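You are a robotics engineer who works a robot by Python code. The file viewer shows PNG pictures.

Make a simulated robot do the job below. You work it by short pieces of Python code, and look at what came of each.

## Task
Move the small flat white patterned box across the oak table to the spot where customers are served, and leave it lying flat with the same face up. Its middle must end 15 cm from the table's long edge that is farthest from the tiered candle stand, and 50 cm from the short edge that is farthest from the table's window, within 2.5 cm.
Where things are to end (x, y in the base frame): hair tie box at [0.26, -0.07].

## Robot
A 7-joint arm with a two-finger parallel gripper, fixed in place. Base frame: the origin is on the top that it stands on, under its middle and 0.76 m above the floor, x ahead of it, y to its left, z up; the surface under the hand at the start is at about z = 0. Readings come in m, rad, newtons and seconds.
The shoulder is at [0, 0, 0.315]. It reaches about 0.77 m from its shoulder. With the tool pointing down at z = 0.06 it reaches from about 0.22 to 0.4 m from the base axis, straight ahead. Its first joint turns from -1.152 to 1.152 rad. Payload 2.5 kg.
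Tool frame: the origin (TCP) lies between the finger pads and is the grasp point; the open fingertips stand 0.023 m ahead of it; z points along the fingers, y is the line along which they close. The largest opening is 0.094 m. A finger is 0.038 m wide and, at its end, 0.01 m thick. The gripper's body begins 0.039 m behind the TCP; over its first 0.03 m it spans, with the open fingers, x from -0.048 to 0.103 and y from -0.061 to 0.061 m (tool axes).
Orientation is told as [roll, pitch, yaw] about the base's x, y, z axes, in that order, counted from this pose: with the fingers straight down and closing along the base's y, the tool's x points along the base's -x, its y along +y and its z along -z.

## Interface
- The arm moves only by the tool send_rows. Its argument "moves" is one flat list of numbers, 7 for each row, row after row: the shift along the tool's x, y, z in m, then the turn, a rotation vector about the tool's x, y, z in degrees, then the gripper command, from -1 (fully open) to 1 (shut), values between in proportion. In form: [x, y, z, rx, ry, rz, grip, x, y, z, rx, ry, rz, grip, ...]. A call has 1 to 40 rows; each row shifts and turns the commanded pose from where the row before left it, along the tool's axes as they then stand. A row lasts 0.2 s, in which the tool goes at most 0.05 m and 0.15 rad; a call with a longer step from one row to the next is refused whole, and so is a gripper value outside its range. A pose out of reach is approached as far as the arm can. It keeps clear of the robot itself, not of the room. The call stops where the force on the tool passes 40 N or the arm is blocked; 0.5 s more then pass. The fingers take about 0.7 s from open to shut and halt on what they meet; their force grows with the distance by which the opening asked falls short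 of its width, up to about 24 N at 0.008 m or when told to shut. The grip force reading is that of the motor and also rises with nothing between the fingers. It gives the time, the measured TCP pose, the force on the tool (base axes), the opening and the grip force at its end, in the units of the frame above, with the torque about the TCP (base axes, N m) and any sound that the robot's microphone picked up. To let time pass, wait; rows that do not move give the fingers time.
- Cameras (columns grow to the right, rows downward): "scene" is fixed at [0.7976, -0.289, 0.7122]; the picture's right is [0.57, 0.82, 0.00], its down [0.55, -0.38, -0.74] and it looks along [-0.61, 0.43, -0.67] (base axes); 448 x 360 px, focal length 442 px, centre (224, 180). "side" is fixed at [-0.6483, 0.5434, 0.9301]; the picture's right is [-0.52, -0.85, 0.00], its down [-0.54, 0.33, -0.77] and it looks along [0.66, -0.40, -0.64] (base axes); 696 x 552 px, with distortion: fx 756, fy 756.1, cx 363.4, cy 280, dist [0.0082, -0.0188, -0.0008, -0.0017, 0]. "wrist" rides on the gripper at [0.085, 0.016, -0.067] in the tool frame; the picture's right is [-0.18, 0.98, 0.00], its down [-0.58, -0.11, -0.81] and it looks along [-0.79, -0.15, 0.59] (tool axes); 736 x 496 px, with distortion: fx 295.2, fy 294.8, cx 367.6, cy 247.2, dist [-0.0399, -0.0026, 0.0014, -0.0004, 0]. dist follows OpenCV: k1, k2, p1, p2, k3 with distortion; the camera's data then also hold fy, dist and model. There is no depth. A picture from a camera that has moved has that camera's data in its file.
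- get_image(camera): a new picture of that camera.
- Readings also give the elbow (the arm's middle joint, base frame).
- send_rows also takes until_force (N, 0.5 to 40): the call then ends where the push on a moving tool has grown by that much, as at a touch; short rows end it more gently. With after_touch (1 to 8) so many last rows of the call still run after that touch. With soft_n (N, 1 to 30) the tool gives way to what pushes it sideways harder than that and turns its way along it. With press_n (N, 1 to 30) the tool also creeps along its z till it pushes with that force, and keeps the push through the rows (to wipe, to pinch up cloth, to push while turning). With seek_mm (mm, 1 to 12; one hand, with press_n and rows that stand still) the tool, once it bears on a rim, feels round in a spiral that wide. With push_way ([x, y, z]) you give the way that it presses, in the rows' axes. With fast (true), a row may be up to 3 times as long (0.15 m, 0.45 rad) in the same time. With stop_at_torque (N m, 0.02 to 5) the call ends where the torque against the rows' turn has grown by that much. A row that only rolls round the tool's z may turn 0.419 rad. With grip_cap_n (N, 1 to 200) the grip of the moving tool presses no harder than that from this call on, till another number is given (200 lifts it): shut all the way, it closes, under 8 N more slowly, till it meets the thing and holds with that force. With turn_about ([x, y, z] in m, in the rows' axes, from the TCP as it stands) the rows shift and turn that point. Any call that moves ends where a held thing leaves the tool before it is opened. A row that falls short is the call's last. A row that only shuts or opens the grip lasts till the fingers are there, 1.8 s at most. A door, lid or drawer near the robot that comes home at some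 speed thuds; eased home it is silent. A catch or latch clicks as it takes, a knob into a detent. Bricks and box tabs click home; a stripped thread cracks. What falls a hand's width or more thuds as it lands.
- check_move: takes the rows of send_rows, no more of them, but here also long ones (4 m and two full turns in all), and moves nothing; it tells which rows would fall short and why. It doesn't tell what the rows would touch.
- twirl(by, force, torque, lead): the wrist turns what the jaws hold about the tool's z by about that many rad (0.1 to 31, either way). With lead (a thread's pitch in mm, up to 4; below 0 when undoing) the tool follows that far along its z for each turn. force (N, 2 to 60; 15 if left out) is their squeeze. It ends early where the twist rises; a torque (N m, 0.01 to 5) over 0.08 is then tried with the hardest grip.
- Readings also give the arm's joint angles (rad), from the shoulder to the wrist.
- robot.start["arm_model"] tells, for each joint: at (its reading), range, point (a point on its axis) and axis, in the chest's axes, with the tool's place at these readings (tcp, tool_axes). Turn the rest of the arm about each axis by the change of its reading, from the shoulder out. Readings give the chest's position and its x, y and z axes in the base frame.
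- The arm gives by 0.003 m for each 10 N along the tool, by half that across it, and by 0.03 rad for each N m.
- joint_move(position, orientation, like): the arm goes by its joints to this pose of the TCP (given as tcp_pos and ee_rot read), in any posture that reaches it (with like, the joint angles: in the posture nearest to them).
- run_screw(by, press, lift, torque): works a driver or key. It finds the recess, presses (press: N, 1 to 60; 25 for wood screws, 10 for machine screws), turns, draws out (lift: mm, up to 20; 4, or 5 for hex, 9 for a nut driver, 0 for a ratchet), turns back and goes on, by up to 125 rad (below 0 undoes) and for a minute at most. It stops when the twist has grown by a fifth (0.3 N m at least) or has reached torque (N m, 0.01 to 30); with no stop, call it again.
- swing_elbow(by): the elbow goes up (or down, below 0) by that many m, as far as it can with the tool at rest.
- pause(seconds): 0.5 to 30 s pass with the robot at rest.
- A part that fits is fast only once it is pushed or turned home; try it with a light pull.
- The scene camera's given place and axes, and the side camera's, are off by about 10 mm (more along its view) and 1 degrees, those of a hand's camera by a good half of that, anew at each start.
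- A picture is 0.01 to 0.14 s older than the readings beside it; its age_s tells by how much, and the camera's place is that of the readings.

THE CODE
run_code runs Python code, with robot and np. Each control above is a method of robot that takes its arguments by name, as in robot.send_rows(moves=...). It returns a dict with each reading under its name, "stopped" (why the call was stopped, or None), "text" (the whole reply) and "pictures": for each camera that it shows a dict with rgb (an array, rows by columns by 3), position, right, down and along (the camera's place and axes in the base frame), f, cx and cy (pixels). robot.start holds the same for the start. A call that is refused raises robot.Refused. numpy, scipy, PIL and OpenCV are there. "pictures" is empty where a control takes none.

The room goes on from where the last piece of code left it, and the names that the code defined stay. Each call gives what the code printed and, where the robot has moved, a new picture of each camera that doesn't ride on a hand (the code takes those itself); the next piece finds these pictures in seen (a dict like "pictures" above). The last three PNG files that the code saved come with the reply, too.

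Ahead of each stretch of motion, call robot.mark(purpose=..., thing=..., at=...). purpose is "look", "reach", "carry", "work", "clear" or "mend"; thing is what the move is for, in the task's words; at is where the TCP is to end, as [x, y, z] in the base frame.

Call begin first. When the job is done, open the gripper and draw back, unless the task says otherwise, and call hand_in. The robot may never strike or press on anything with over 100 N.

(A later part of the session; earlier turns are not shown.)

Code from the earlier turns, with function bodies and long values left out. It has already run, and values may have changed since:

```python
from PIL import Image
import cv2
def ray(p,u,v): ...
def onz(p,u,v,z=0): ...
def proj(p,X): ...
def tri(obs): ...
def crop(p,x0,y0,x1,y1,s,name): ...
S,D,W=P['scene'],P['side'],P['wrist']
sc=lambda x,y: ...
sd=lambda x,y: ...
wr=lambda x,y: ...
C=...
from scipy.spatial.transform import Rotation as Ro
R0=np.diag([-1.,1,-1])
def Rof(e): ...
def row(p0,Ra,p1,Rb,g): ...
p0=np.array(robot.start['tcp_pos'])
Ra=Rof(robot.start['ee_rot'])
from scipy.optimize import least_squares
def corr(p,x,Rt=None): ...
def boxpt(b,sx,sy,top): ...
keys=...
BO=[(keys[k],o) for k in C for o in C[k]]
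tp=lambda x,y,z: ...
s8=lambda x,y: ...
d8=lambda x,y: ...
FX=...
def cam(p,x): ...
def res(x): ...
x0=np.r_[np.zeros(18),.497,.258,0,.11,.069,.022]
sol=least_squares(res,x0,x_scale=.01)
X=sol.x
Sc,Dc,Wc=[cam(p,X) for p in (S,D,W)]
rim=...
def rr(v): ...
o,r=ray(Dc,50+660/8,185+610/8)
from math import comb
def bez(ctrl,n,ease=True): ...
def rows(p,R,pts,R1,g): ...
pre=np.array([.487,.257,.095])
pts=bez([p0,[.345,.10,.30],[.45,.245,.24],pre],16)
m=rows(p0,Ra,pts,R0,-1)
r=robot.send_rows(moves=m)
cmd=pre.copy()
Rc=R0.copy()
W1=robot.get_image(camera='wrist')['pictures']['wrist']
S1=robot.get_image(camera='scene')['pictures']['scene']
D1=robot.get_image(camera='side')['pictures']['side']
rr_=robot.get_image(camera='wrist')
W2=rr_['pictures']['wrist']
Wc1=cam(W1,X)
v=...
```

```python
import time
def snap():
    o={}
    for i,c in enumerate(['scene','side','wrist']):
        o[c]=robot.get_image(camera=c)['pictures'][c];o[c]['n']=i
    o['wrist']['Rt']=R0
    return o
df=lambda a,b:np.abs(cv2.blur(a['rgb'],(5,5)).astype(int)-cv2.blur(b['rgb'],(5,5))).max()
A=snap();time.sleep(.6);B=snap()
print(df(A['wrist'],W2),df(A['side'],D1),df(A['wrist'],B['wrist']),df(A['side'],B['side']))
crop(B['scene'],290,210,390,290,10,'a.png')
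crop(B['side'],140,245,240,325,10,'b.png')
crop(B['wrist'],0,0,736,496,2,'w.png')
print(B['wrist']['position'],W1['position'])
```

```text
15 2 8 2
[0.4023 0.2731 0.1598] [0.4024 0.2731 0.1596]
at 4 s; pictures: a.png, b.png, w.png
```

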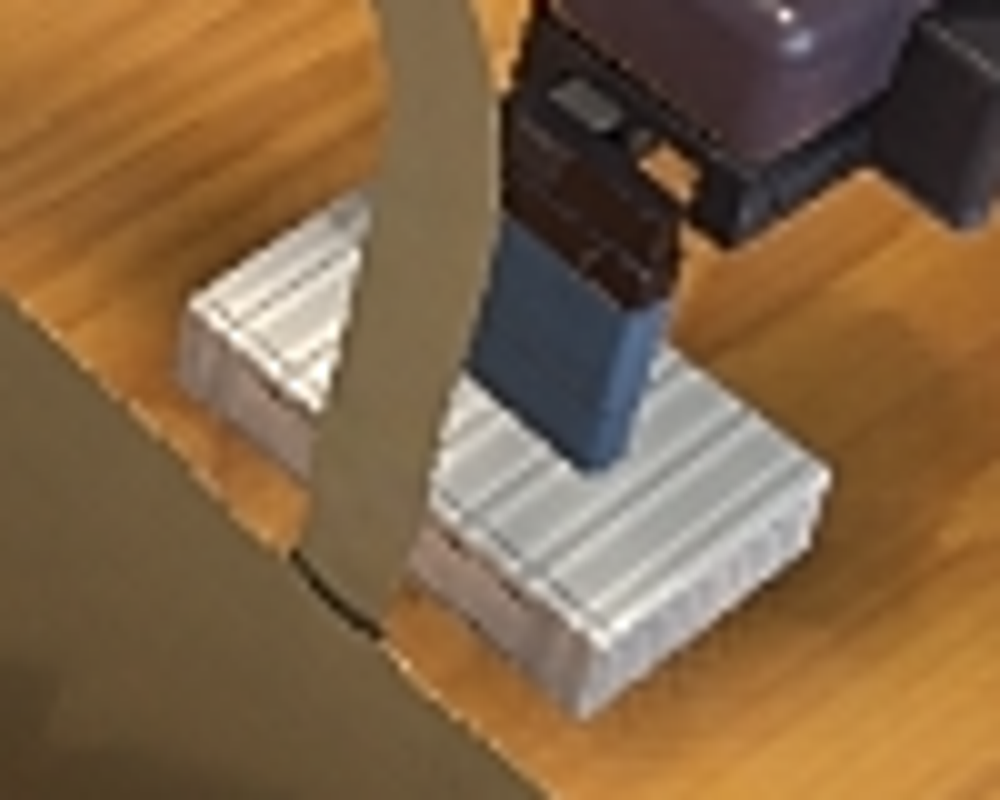

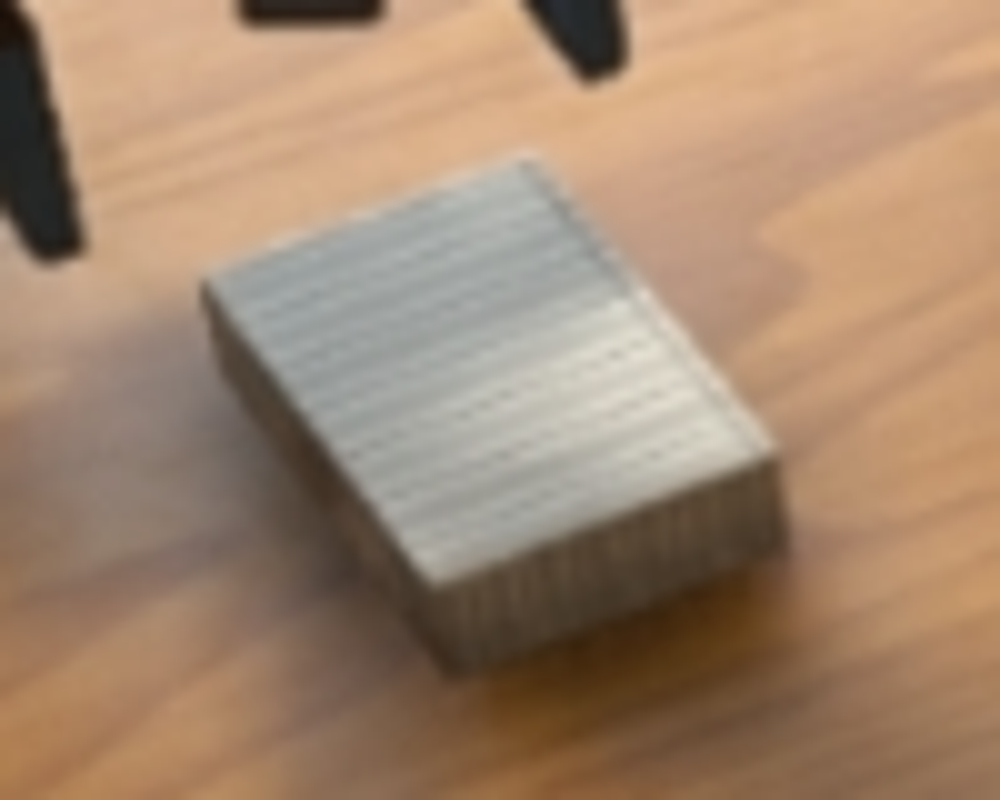

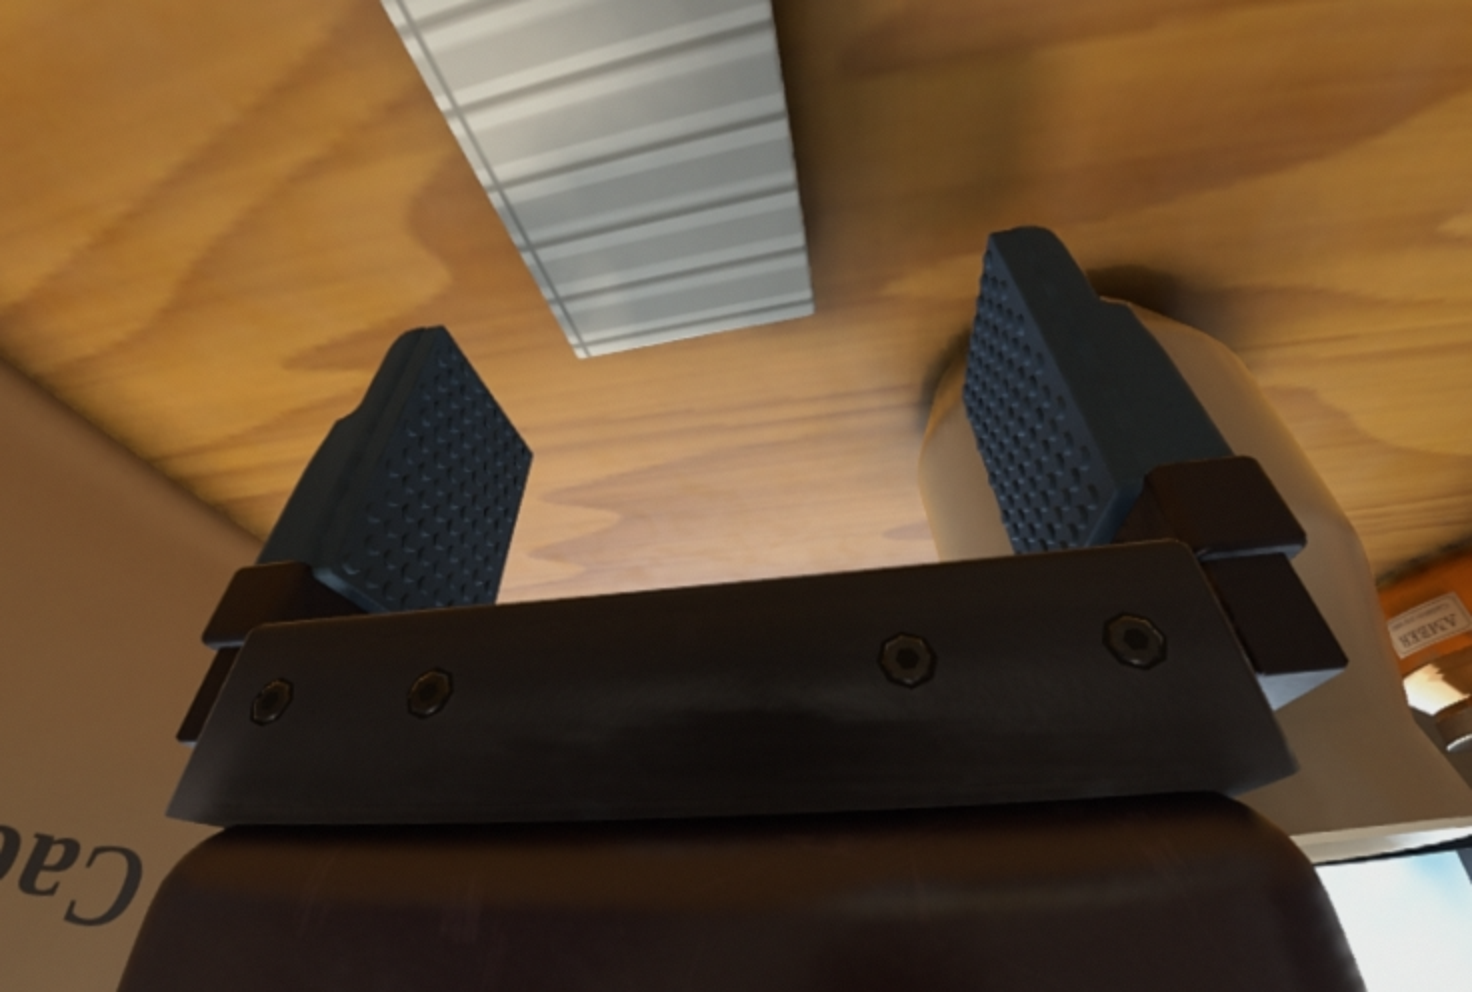

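```python
s2=lambda x,y:(B['scene'],290+x/10-.5,210+y/10-.5)
d2=lambda x,y:(B['side'],140+x/10-.5,245+y/10-.5)
w2=lambda x,y:(B['wrist'],x/2-.5,y/2-.5)
BO2=[((-1,-1,1),s2(186,305)),((-1,-1,0),s2(176,385)),((1,1,1),s2(834,472)),((1,-1,1),s2(600,647)),((1,-1,0),s2(582,720)),
((1,1,1),d2(199,282)),((1,-1,1),d2(530,150)),((-1,-1,1),d2(777,450)),((-1,1,1),d2(432,589)),((-1,1,0),d2(452,678)),((-1,-1,0),d2(790,548)),
((1,-1,1),w2(579,359)),((1,1,1),w2(814,315))]
def res2(x):
    r=list(res(x[:24]));b=np.r_[x[24:27],x[21:24]]
    for k,(p,u,v) in BO2: r+=list((proj(cam(p,x),boxpt(b,*k))[0]-[u,v])/.7)
    n=np.array([-np.sin(b[2]),np.cos(b[2])])
    for sy,(p,u,v) in[(-1,w2(381,0)),(1,w2(770,0))]:
        r.append(((onz(cam(p,x),u,v,b[5])[:2]-b[:2])@n-sy*b[4]/2)/.0005)
    return np.array(r)
sol=least_squares(res2,np.r_[X,.46,.24,0],x_scale=.01);X2=sol.x
print(X2[:18].reshape(3,6),X2[18:],sol.fun.round(1))
print(np.sqrt(np.diag(np.linalg.inv(sol.jac.T@sol.jac)))[18:])
```

```text
[[-0.0012 -0.002   0.004   0.0115  0.0088 -0.0075]
 [-0.0048 -0.0005  0.0062 -0.0046 -0.0022 -0.0041]
 [-0.0089  0.0003  0.0008 -0.01    0.0004 -0.0032]] [0.5023 0.2627 0.0075 0.1094 0.0693 0.0235 0.4606 0.241  0.0379] [-0.1 -0.2  0.5  1.   0.7 -0.6 -0.6 -0.1  0.8 -0.4 -0.2 -0.3 -1.8  0.1  0.2 -1.4  0.1 -0.5  0.1  0.3  0.2  1.1 -0.   0.3 -0.  -0.2  0.2 -0.1 -0.1
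 -0.3 -0.1 -0.3 -0.5 -1.   0.7  0.2 -0.1  0.9 -0.3  0.3  0.5 -0.4  0.2 -0.1  0.1  0.9  0.6  0.  -0.7  0.4 -0.3 -0.   0.4 -0.4 -1.   0.6  0.5  0.
  0.7 -0.2 -0.8 -0.3  0.2 -0.4 -0.1 -0.4  0.9  0.2 -0.2  0.9  0.5 -0.3 -0.1 -1.1 -0.1  0.2  0.5  0.1 -0.3  0.2 -0.2 -1.1  0.4  0.2 -0.1  0.1 -0.4
 -0.4 -0.5  0.6  0.1 -0.3  0.3 -0.1  0.2 -0.3  0.2  0.8]
[0.0011 0.0009 0.0056 0.0005 0.0004 0.0006 0.0009 0.0006 0.0046]
at 4 s; pictures: none, as the robot has not moved
```

```python
b=np.r_[X2[24:27],X2[21:24]]
Rg=Rof([0,0,b[2]]);g=np.array([b[0],b[1],.030])
chk=snap();print(df(chk['side'],B['side']))
assert df(chk['side'],B['side'])<15
robot.mark(purpose='reach',thing='small flat white patterned box',at=[float(g[0]),float(g[1]),.028])
pts=bez([cmd,[g[0],g[1],.075],[g[0],g[1],.06],g],7)
r=robot.send_rows(moves=rows(cmd,Rc,pts,Rg,-1));print(r['text'])
cmd=g.copy();Rc=Rg
G=snap();crop(G['wrist'],0,0,736,496,1,'w.png');crop(G['side'],130,215,250,325,8,'b.png')
```

```text
2
t: 5.7
tcp_pos: [0.46, 0.2382, 0.0273]
ee_rot: [0.0, 0.001, 0.038]
ft_force: [0.7, -0.2, -0.4]
wrist_torque: [0.02, 0.0, -0.02]
gripper_width: 0.0939
grip_force: 0.0
joint angles: [-0.419, 1.215, 0.105, 1.159, -0.141, 0.777, 0.518]
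elbow: [0.2631, 0.1213, 0.3929]
joints allow a turn about the tool's z of: [2.967, -4.014]
chest position: [0.0, 0.0007, 0.3149]
chest axes: [[1.0, 0.0, 0.0], [0.0, 1.0, 0.0], [0.0, 0.0, 1.0]]
at 6 s; pictures: scene, side, w.png, b.png
```

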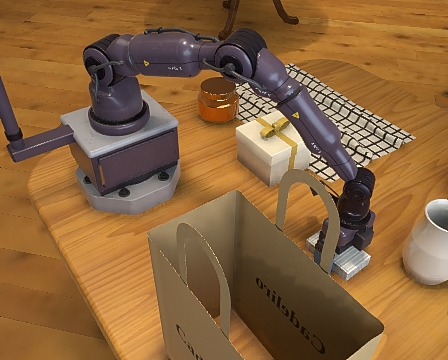

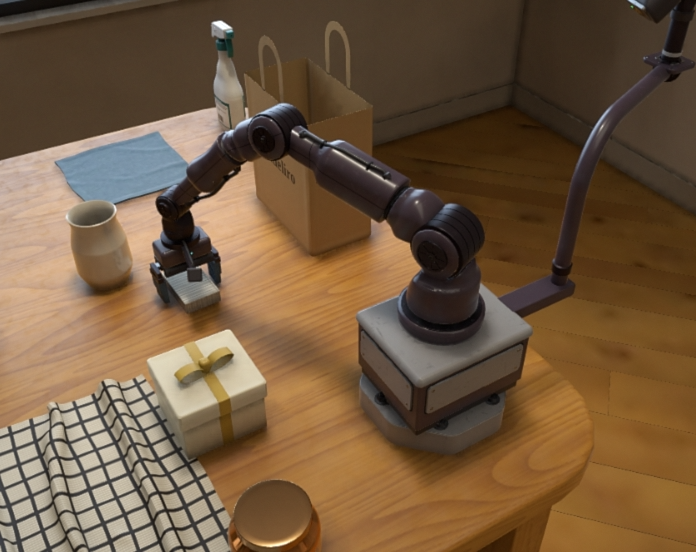

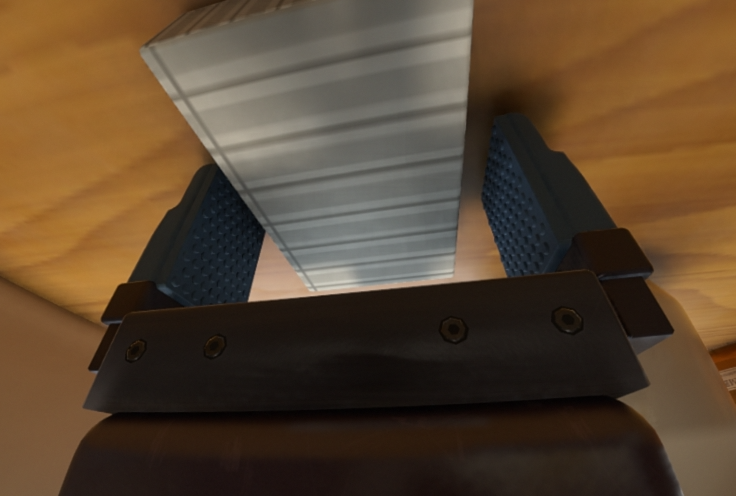

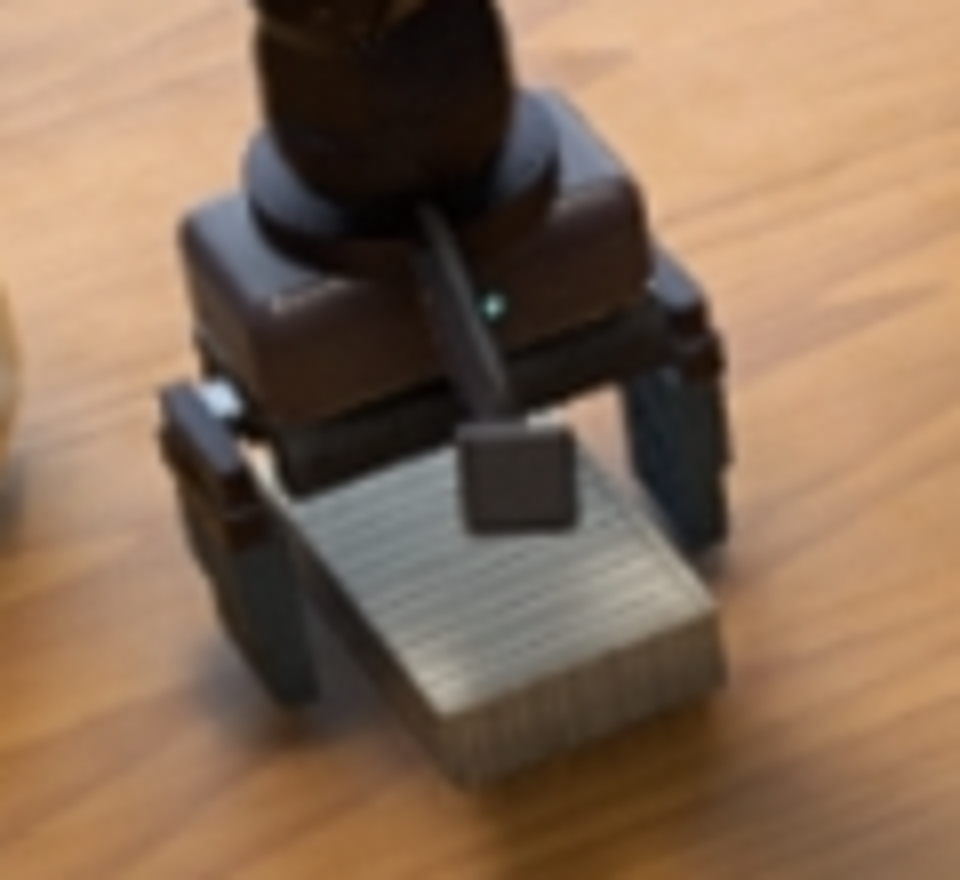

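```python
end=np.array([.26,-.07,.037])
pts=bez([cmd,[.455,.236,.14],[.29,.10,.10],[.26,-.07,.14],end],16)
m=rows(cmd,Rc,pts,R0,1)
c=robot.check_move(moves=m)['text'];print(c);print(pts)
r=robot.send_rows(moves=[0,0,0,0,0,0,1],grip_cap_n=14);print(r['text'])
zg=r['tcp_pos'][2]
if .06<r['gripper_width']<.075 and 'every row' in c:
    robot.mark(purpose='carry',thing='small flat white patterned box',at=[.26,-.07,.027])
    r=robot.send_rows(moves=m);print(r['text']);cmd=end.copy();Rc=R0
    H=snap();crop(H['wrist'],0,0,736,496,1,'w.png')
```

```text
every row is in reach
[[ 0.4602  0.2406  0.035 ]
 [ 0.4576  0.2384  0.0487]
 [ 0.449   0.2307  0.0673]
 [ 0.4327  0.215   0.0844]
 [ 0.4111  0.1923  0.0968]
 [ 0.387   0.1644  0.1048]
 [ 0.3623  0.1329  0.1095]
 [ 0.3385  0.0989  0.1115]
 [ 0.3166  0.0635  0.1112]
 [ 0.2974  0.0282  0.1084]
 [ 0.2816 -0.0055  0.1023]
 [ 0.27   -0.0353  0.0916]
 [ 0.2631 -0.0571  0.075 ]
 [ 0.2605 -0.0674  0.0559]
 [ 0.26   -0.0698  0.042 ]
 [ 0.26   -0.07    0.037 ]]
t: 6.8
tcp_pos: [0.4597, 0.2387, 0.0274]
ee_rot: [0.0, 0.001, 0.038]
ft_force: [-0.6, -0.1, 0.1]
mean force: [0.13, -0.1, 0.09]
wrist_torque: [-0.03, 0.01, 0.0]
gripper_width: 0.0688
grip_force: 11.1
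joint angles: [-0.421, 1.213, 0.105, 1.159, -0.141, 0.775, 0.52]
elbow: [0.2631, 0.1213, 0.3929]
joints allow a turn about the tool's z of: [2.967, -4.014]
chest position: [0.0, 0.0007, 0.3149]
chest axes: [[1.0, 0.0, 0.0], [0.0, 1.0, 0.0], [0.0, 0.0, 1.0]]
t: 10.4
tcp_pos: [0.2605, -0.0708, 0.0376]
ee_rot: [-0.003, 0.0, -0.004]
ft_force: [0.0, 0.0, -0.4]
wrist_torque: [0.0, 0.0, -0.01]
gripper_width: 0.0689
grip_force: 13.7
joint angles: [0.272, 0.789, 0.007, 2.318, -0.274, 0.037, 0.012]
elbow: [0.2252, -0.0613, 0.5094]
joints allow a turn about the tool's z of: [4.538, -4.014]
chest position: [0.0, 0.0007, 0.3149]
chest axes: [[1.0, 0.0, 0.0], [0.0, 1.0, 0.0], [0.0, 0.0, 1.0]]
at 10 s; pictures: scene, side, w.png
```

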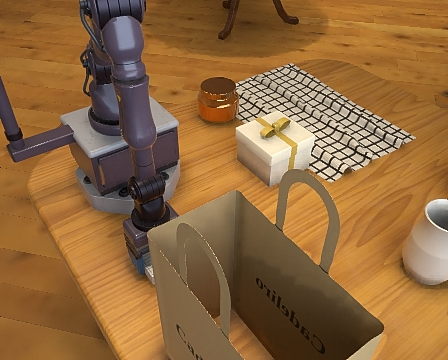

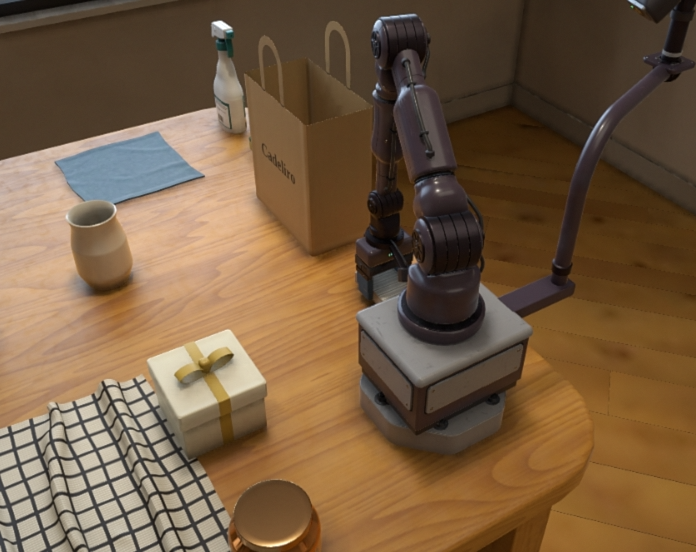

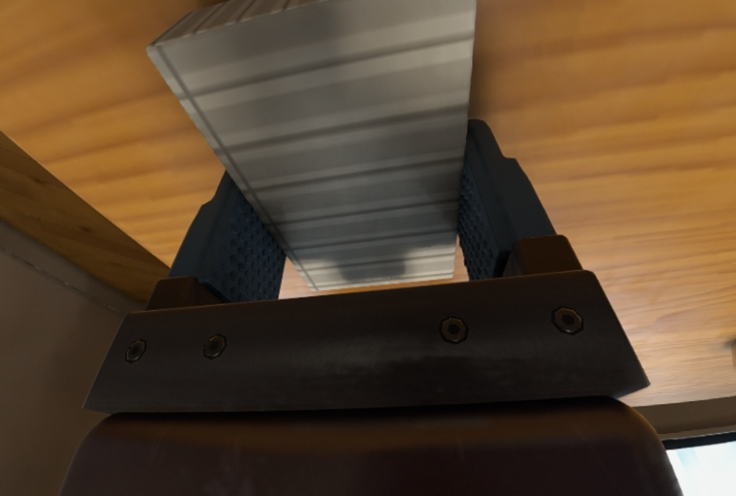

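```python
robot.mark(purpose='carry',thing='small flat white patterned box',at=[.26,-.07,.027])
r=robot.send_rows(moves=[0,0,.005,0,0,0,1, 0,0,.0035,0,0,0,1, 0,0,.002,0,0,0,1, 0,0,.001,0,0,0,1],until_force=3);print(r['text'])
H=snap();crop(H['wrist'],0,0,736,496,1,'w.png')
```

```text
t: 11.7
tcp_pos: [0.2598, -0.0716, 0.0287]
ee_rot: [-0.003, 0.0, -0.004]
ft_force: [-0.5, -0.2, 0.7]
wrist_torque: [0.0, -0.08, -0.02]
gripper_width: 0.0689
grip_force: 14.0
joint angles: [0.267, 0.824, 0.0, 2.307, -0.274, 0.01, 0.01]
elbow: [0.2296, -0.0632, 0.5021]
joints allow a turn about the tool's z of: [6.109, -5.585]
chest position: [0.0, 0.0007, 0.3149]
chest axes: [[1.0, 0.0, 0.0], [0.0, 1.0, 0.0], [0.0, 0.0, 1.0]]
stopped in row 4: the force on the tool changed by as much as was asked; the commanded pose now lies on the row's line, as far along as the tool got
at 12 s; pictures: scene, side, w.png
```

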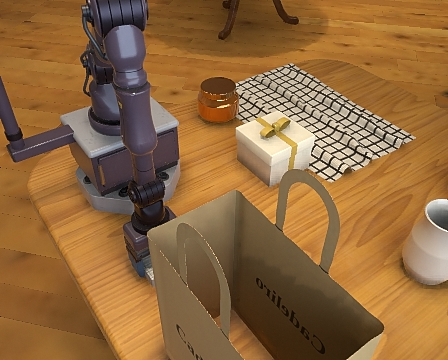

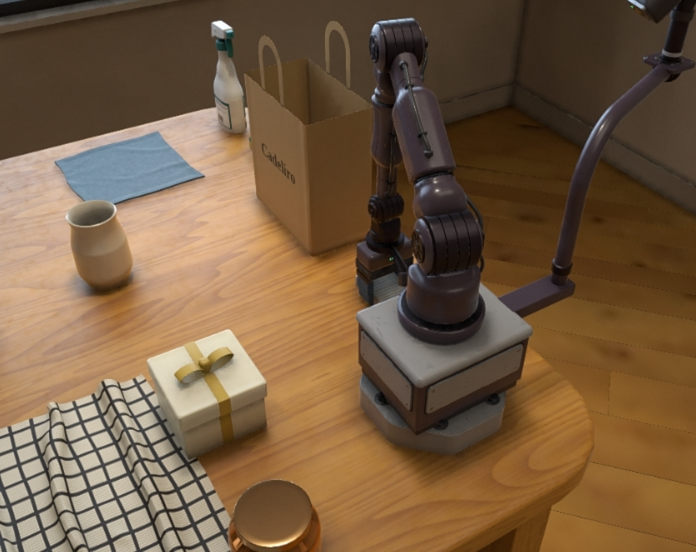

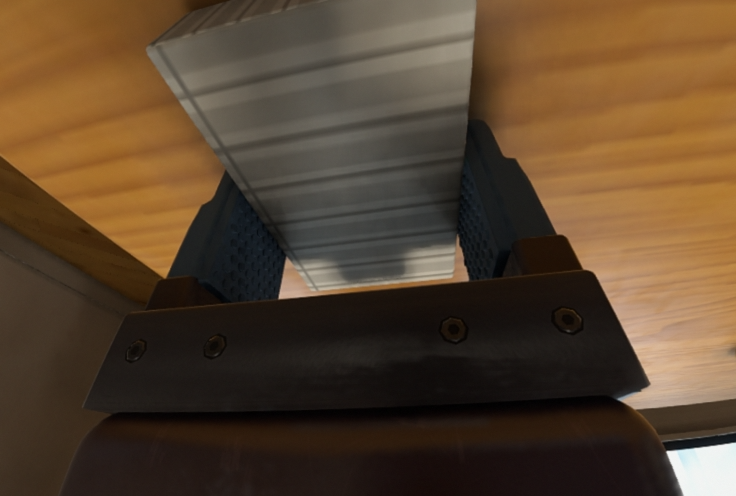

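```python
robot.mark(purpose='clear',thing='small flat white patterned box',at=[.26,-.071,.15])
m=[0,0,0,0,0,0,-1]
for d in(.01,.025,.035,.03,.016,.005): m+=[0,0,-d,0,0,0,-1]
r=robot.send_rows(moves=m);print(r['text'])
F=snap();crop(F['wrist'],0,0,736,496,2,'w.png')
bb=np.r_[.26,-.07,0,X2[21:24]]
print(proj(cam(F['wrist'],X2),[boxpt(bb,sx,sy,1) for sx in(-1,1) for sy in(-1,1)])*2+1)
Image.fromarray(np.clip(np.abs(F['side']['rgb'].astype(int)-D['rgb'])*3,0,255).astype('uint8')).save('c.png')
```

```text
t: 13.7
tcp_pos: [0.2604, -0.0712, 0.149]
ee_rot: [-0.003, 0.0, -0.004]
ft_force: [-1.2, 0.6, 1.0]
wrist_torque: [0.0, -0.03, 0.0]
gripper_width: 0.0936
grip_force: 0.0
joint angles: [0.449, 0.361, 0.197, 2.395, -0.19, 0.396, -0.084]
elbow: [0.1226, -0.049, 0.5857]
joints allow a turn about the tool's z of: [4.363, -3.491]
chest position: [0.0, 0.0007, 0.3149]
chest axes: [[1.0, 0.0, 0.0], [0.0, 1.0, 0.0], [0.0, 0.0, 1.0]]
[[ 539.4002  -59.5757]
 [ 826.2561 -131.6571]
 [ 663.5209  308.0883]
 [ 847.9233  278.2234]]
at 14 s; pictures: scene, side, w.png, c.png
```

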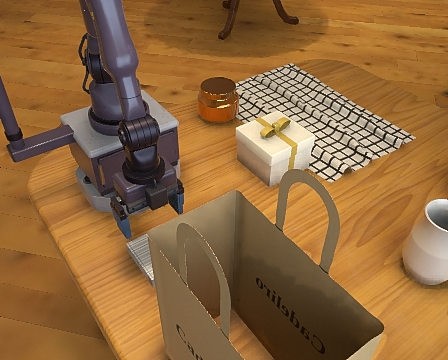

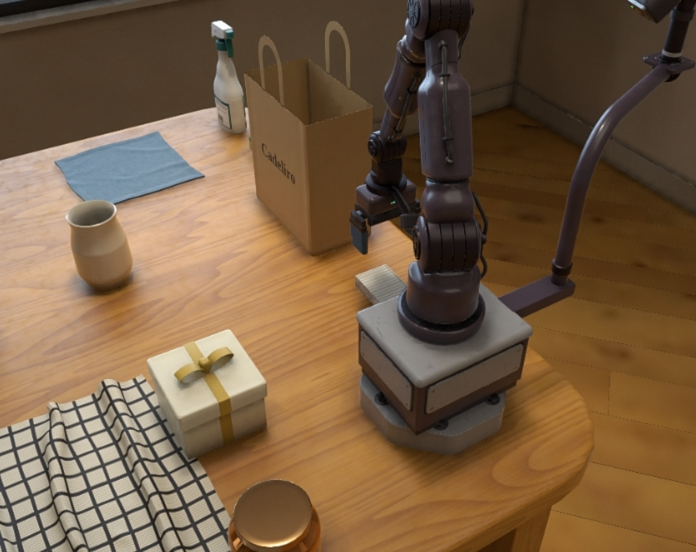

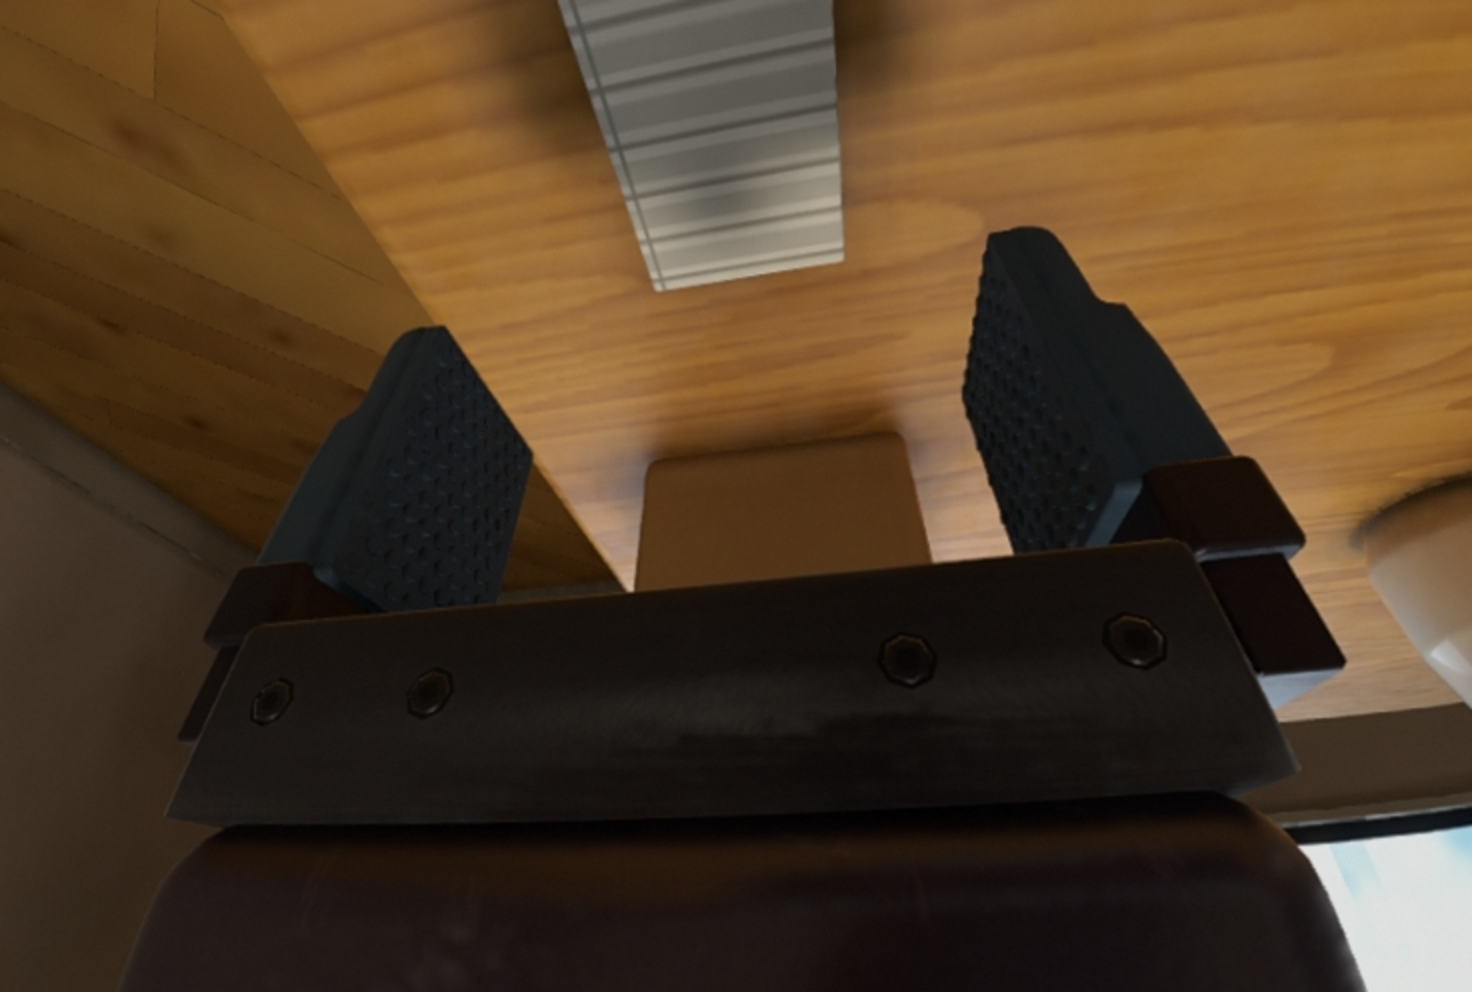

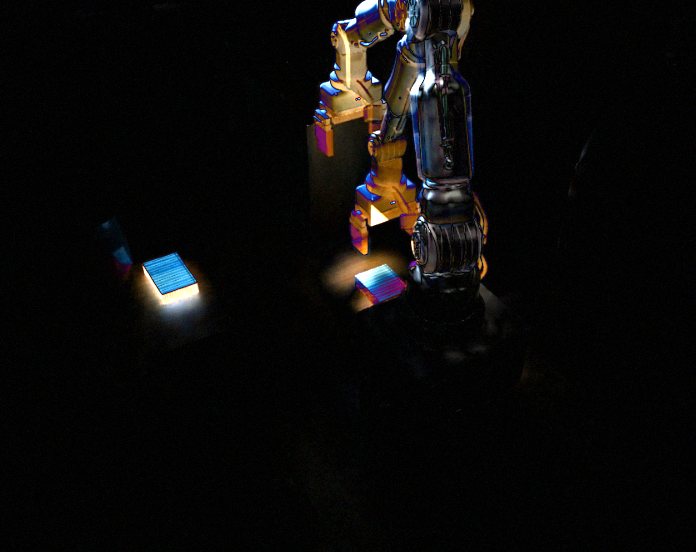

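```python
F2=snap();print(df(F2['side'],F['side']),df(F2['wrist'],F['wrist']))
L,Wd,Hh=X2[21:24]
fw,fs,fc=[cam(F2[k],X2) for k in('wrist','side','scene')]
for n,p,u,v,sx,sy in[('wrist',fw,327.5,145.5,1,-1),('wrist',fw,421.5,130,1,1),('side',fs,355.5,275,1,1),('side',fs,386,263.5,1,-1),('scene',fc,125.5,243,-1,-1)]:
    print(n,onz(p,u,v,Hh)[:2]-[sx*L/2,sy*Wd/2])
print('long edge',onz(fw,110,2),onz(fw,208,148),onz(fc,75,280),'short edge',onz(fs,565,490),onz(fs,500,525))
crop(F2['wrist'],0,0,736,496,2,'w.png')
```

```text
2 10
wrist [ 0.2526 -0.0707]
wrist [ 0.2527 -0.0711]
side [ 0.2542 -0.0729]
side [ 0.2535 -0.0729]
scene [ 0.2521 -0.0726]
long edge [ 0.1997 -0.2093  0.    ] [ 0.3047 -0.2111  0.    ] [ 0.2061 -0.2232 -0.    ] short edge [-0.2517 -0.0551  0.    ] [-0.2465  0.0628 -0.    ]
at 14 s; pictures: w.png
```

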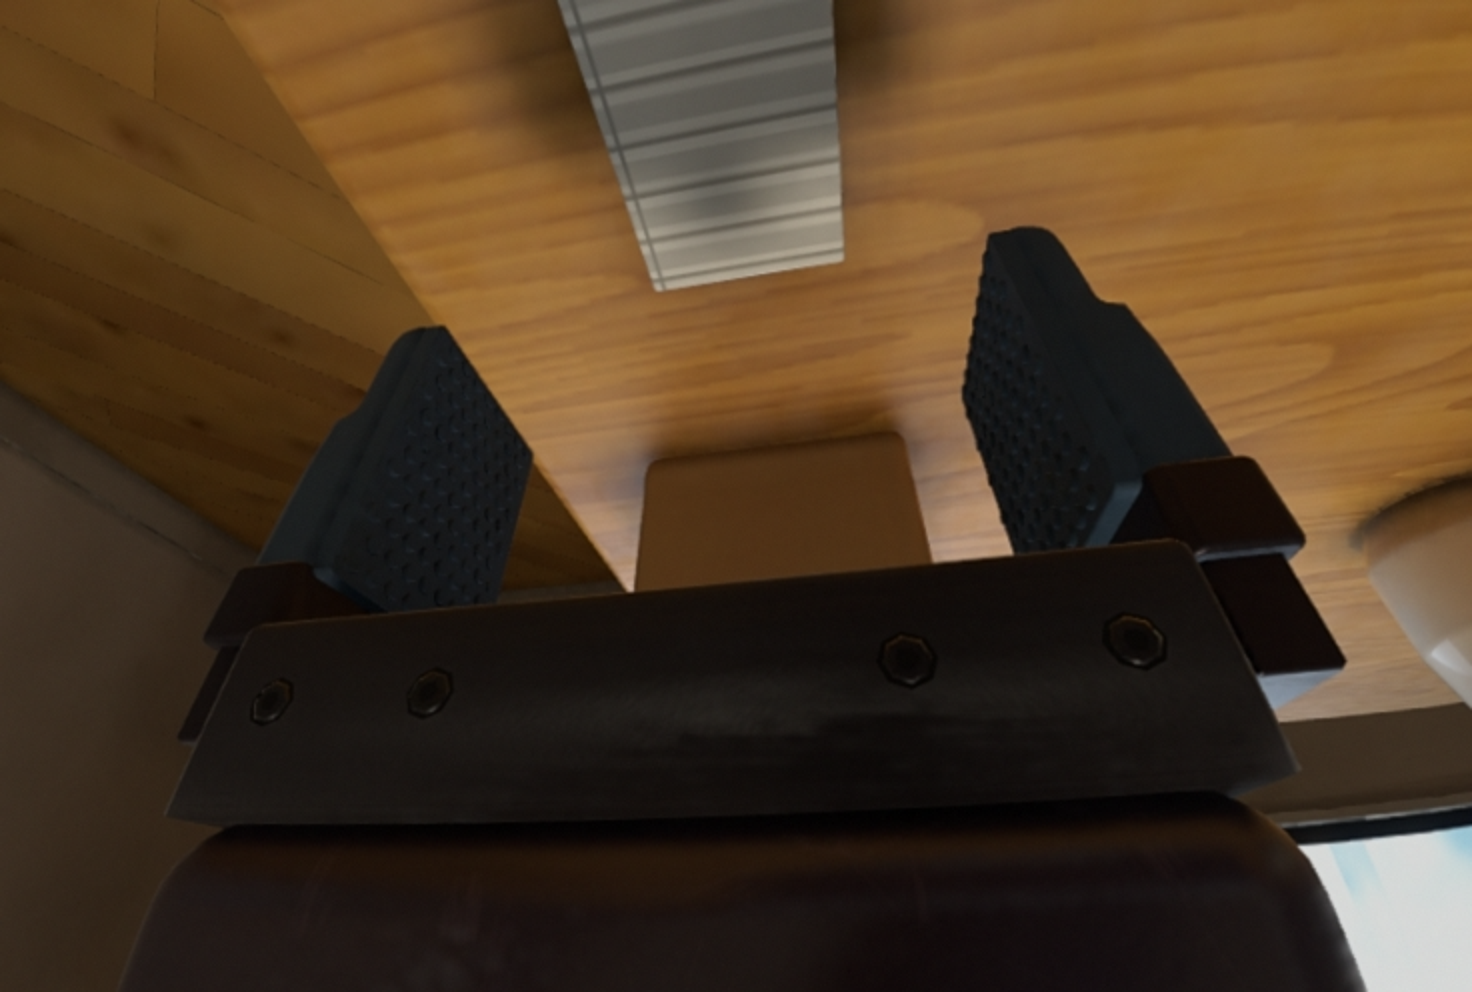

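Request:
hand_in()

```text
Handed in.
```

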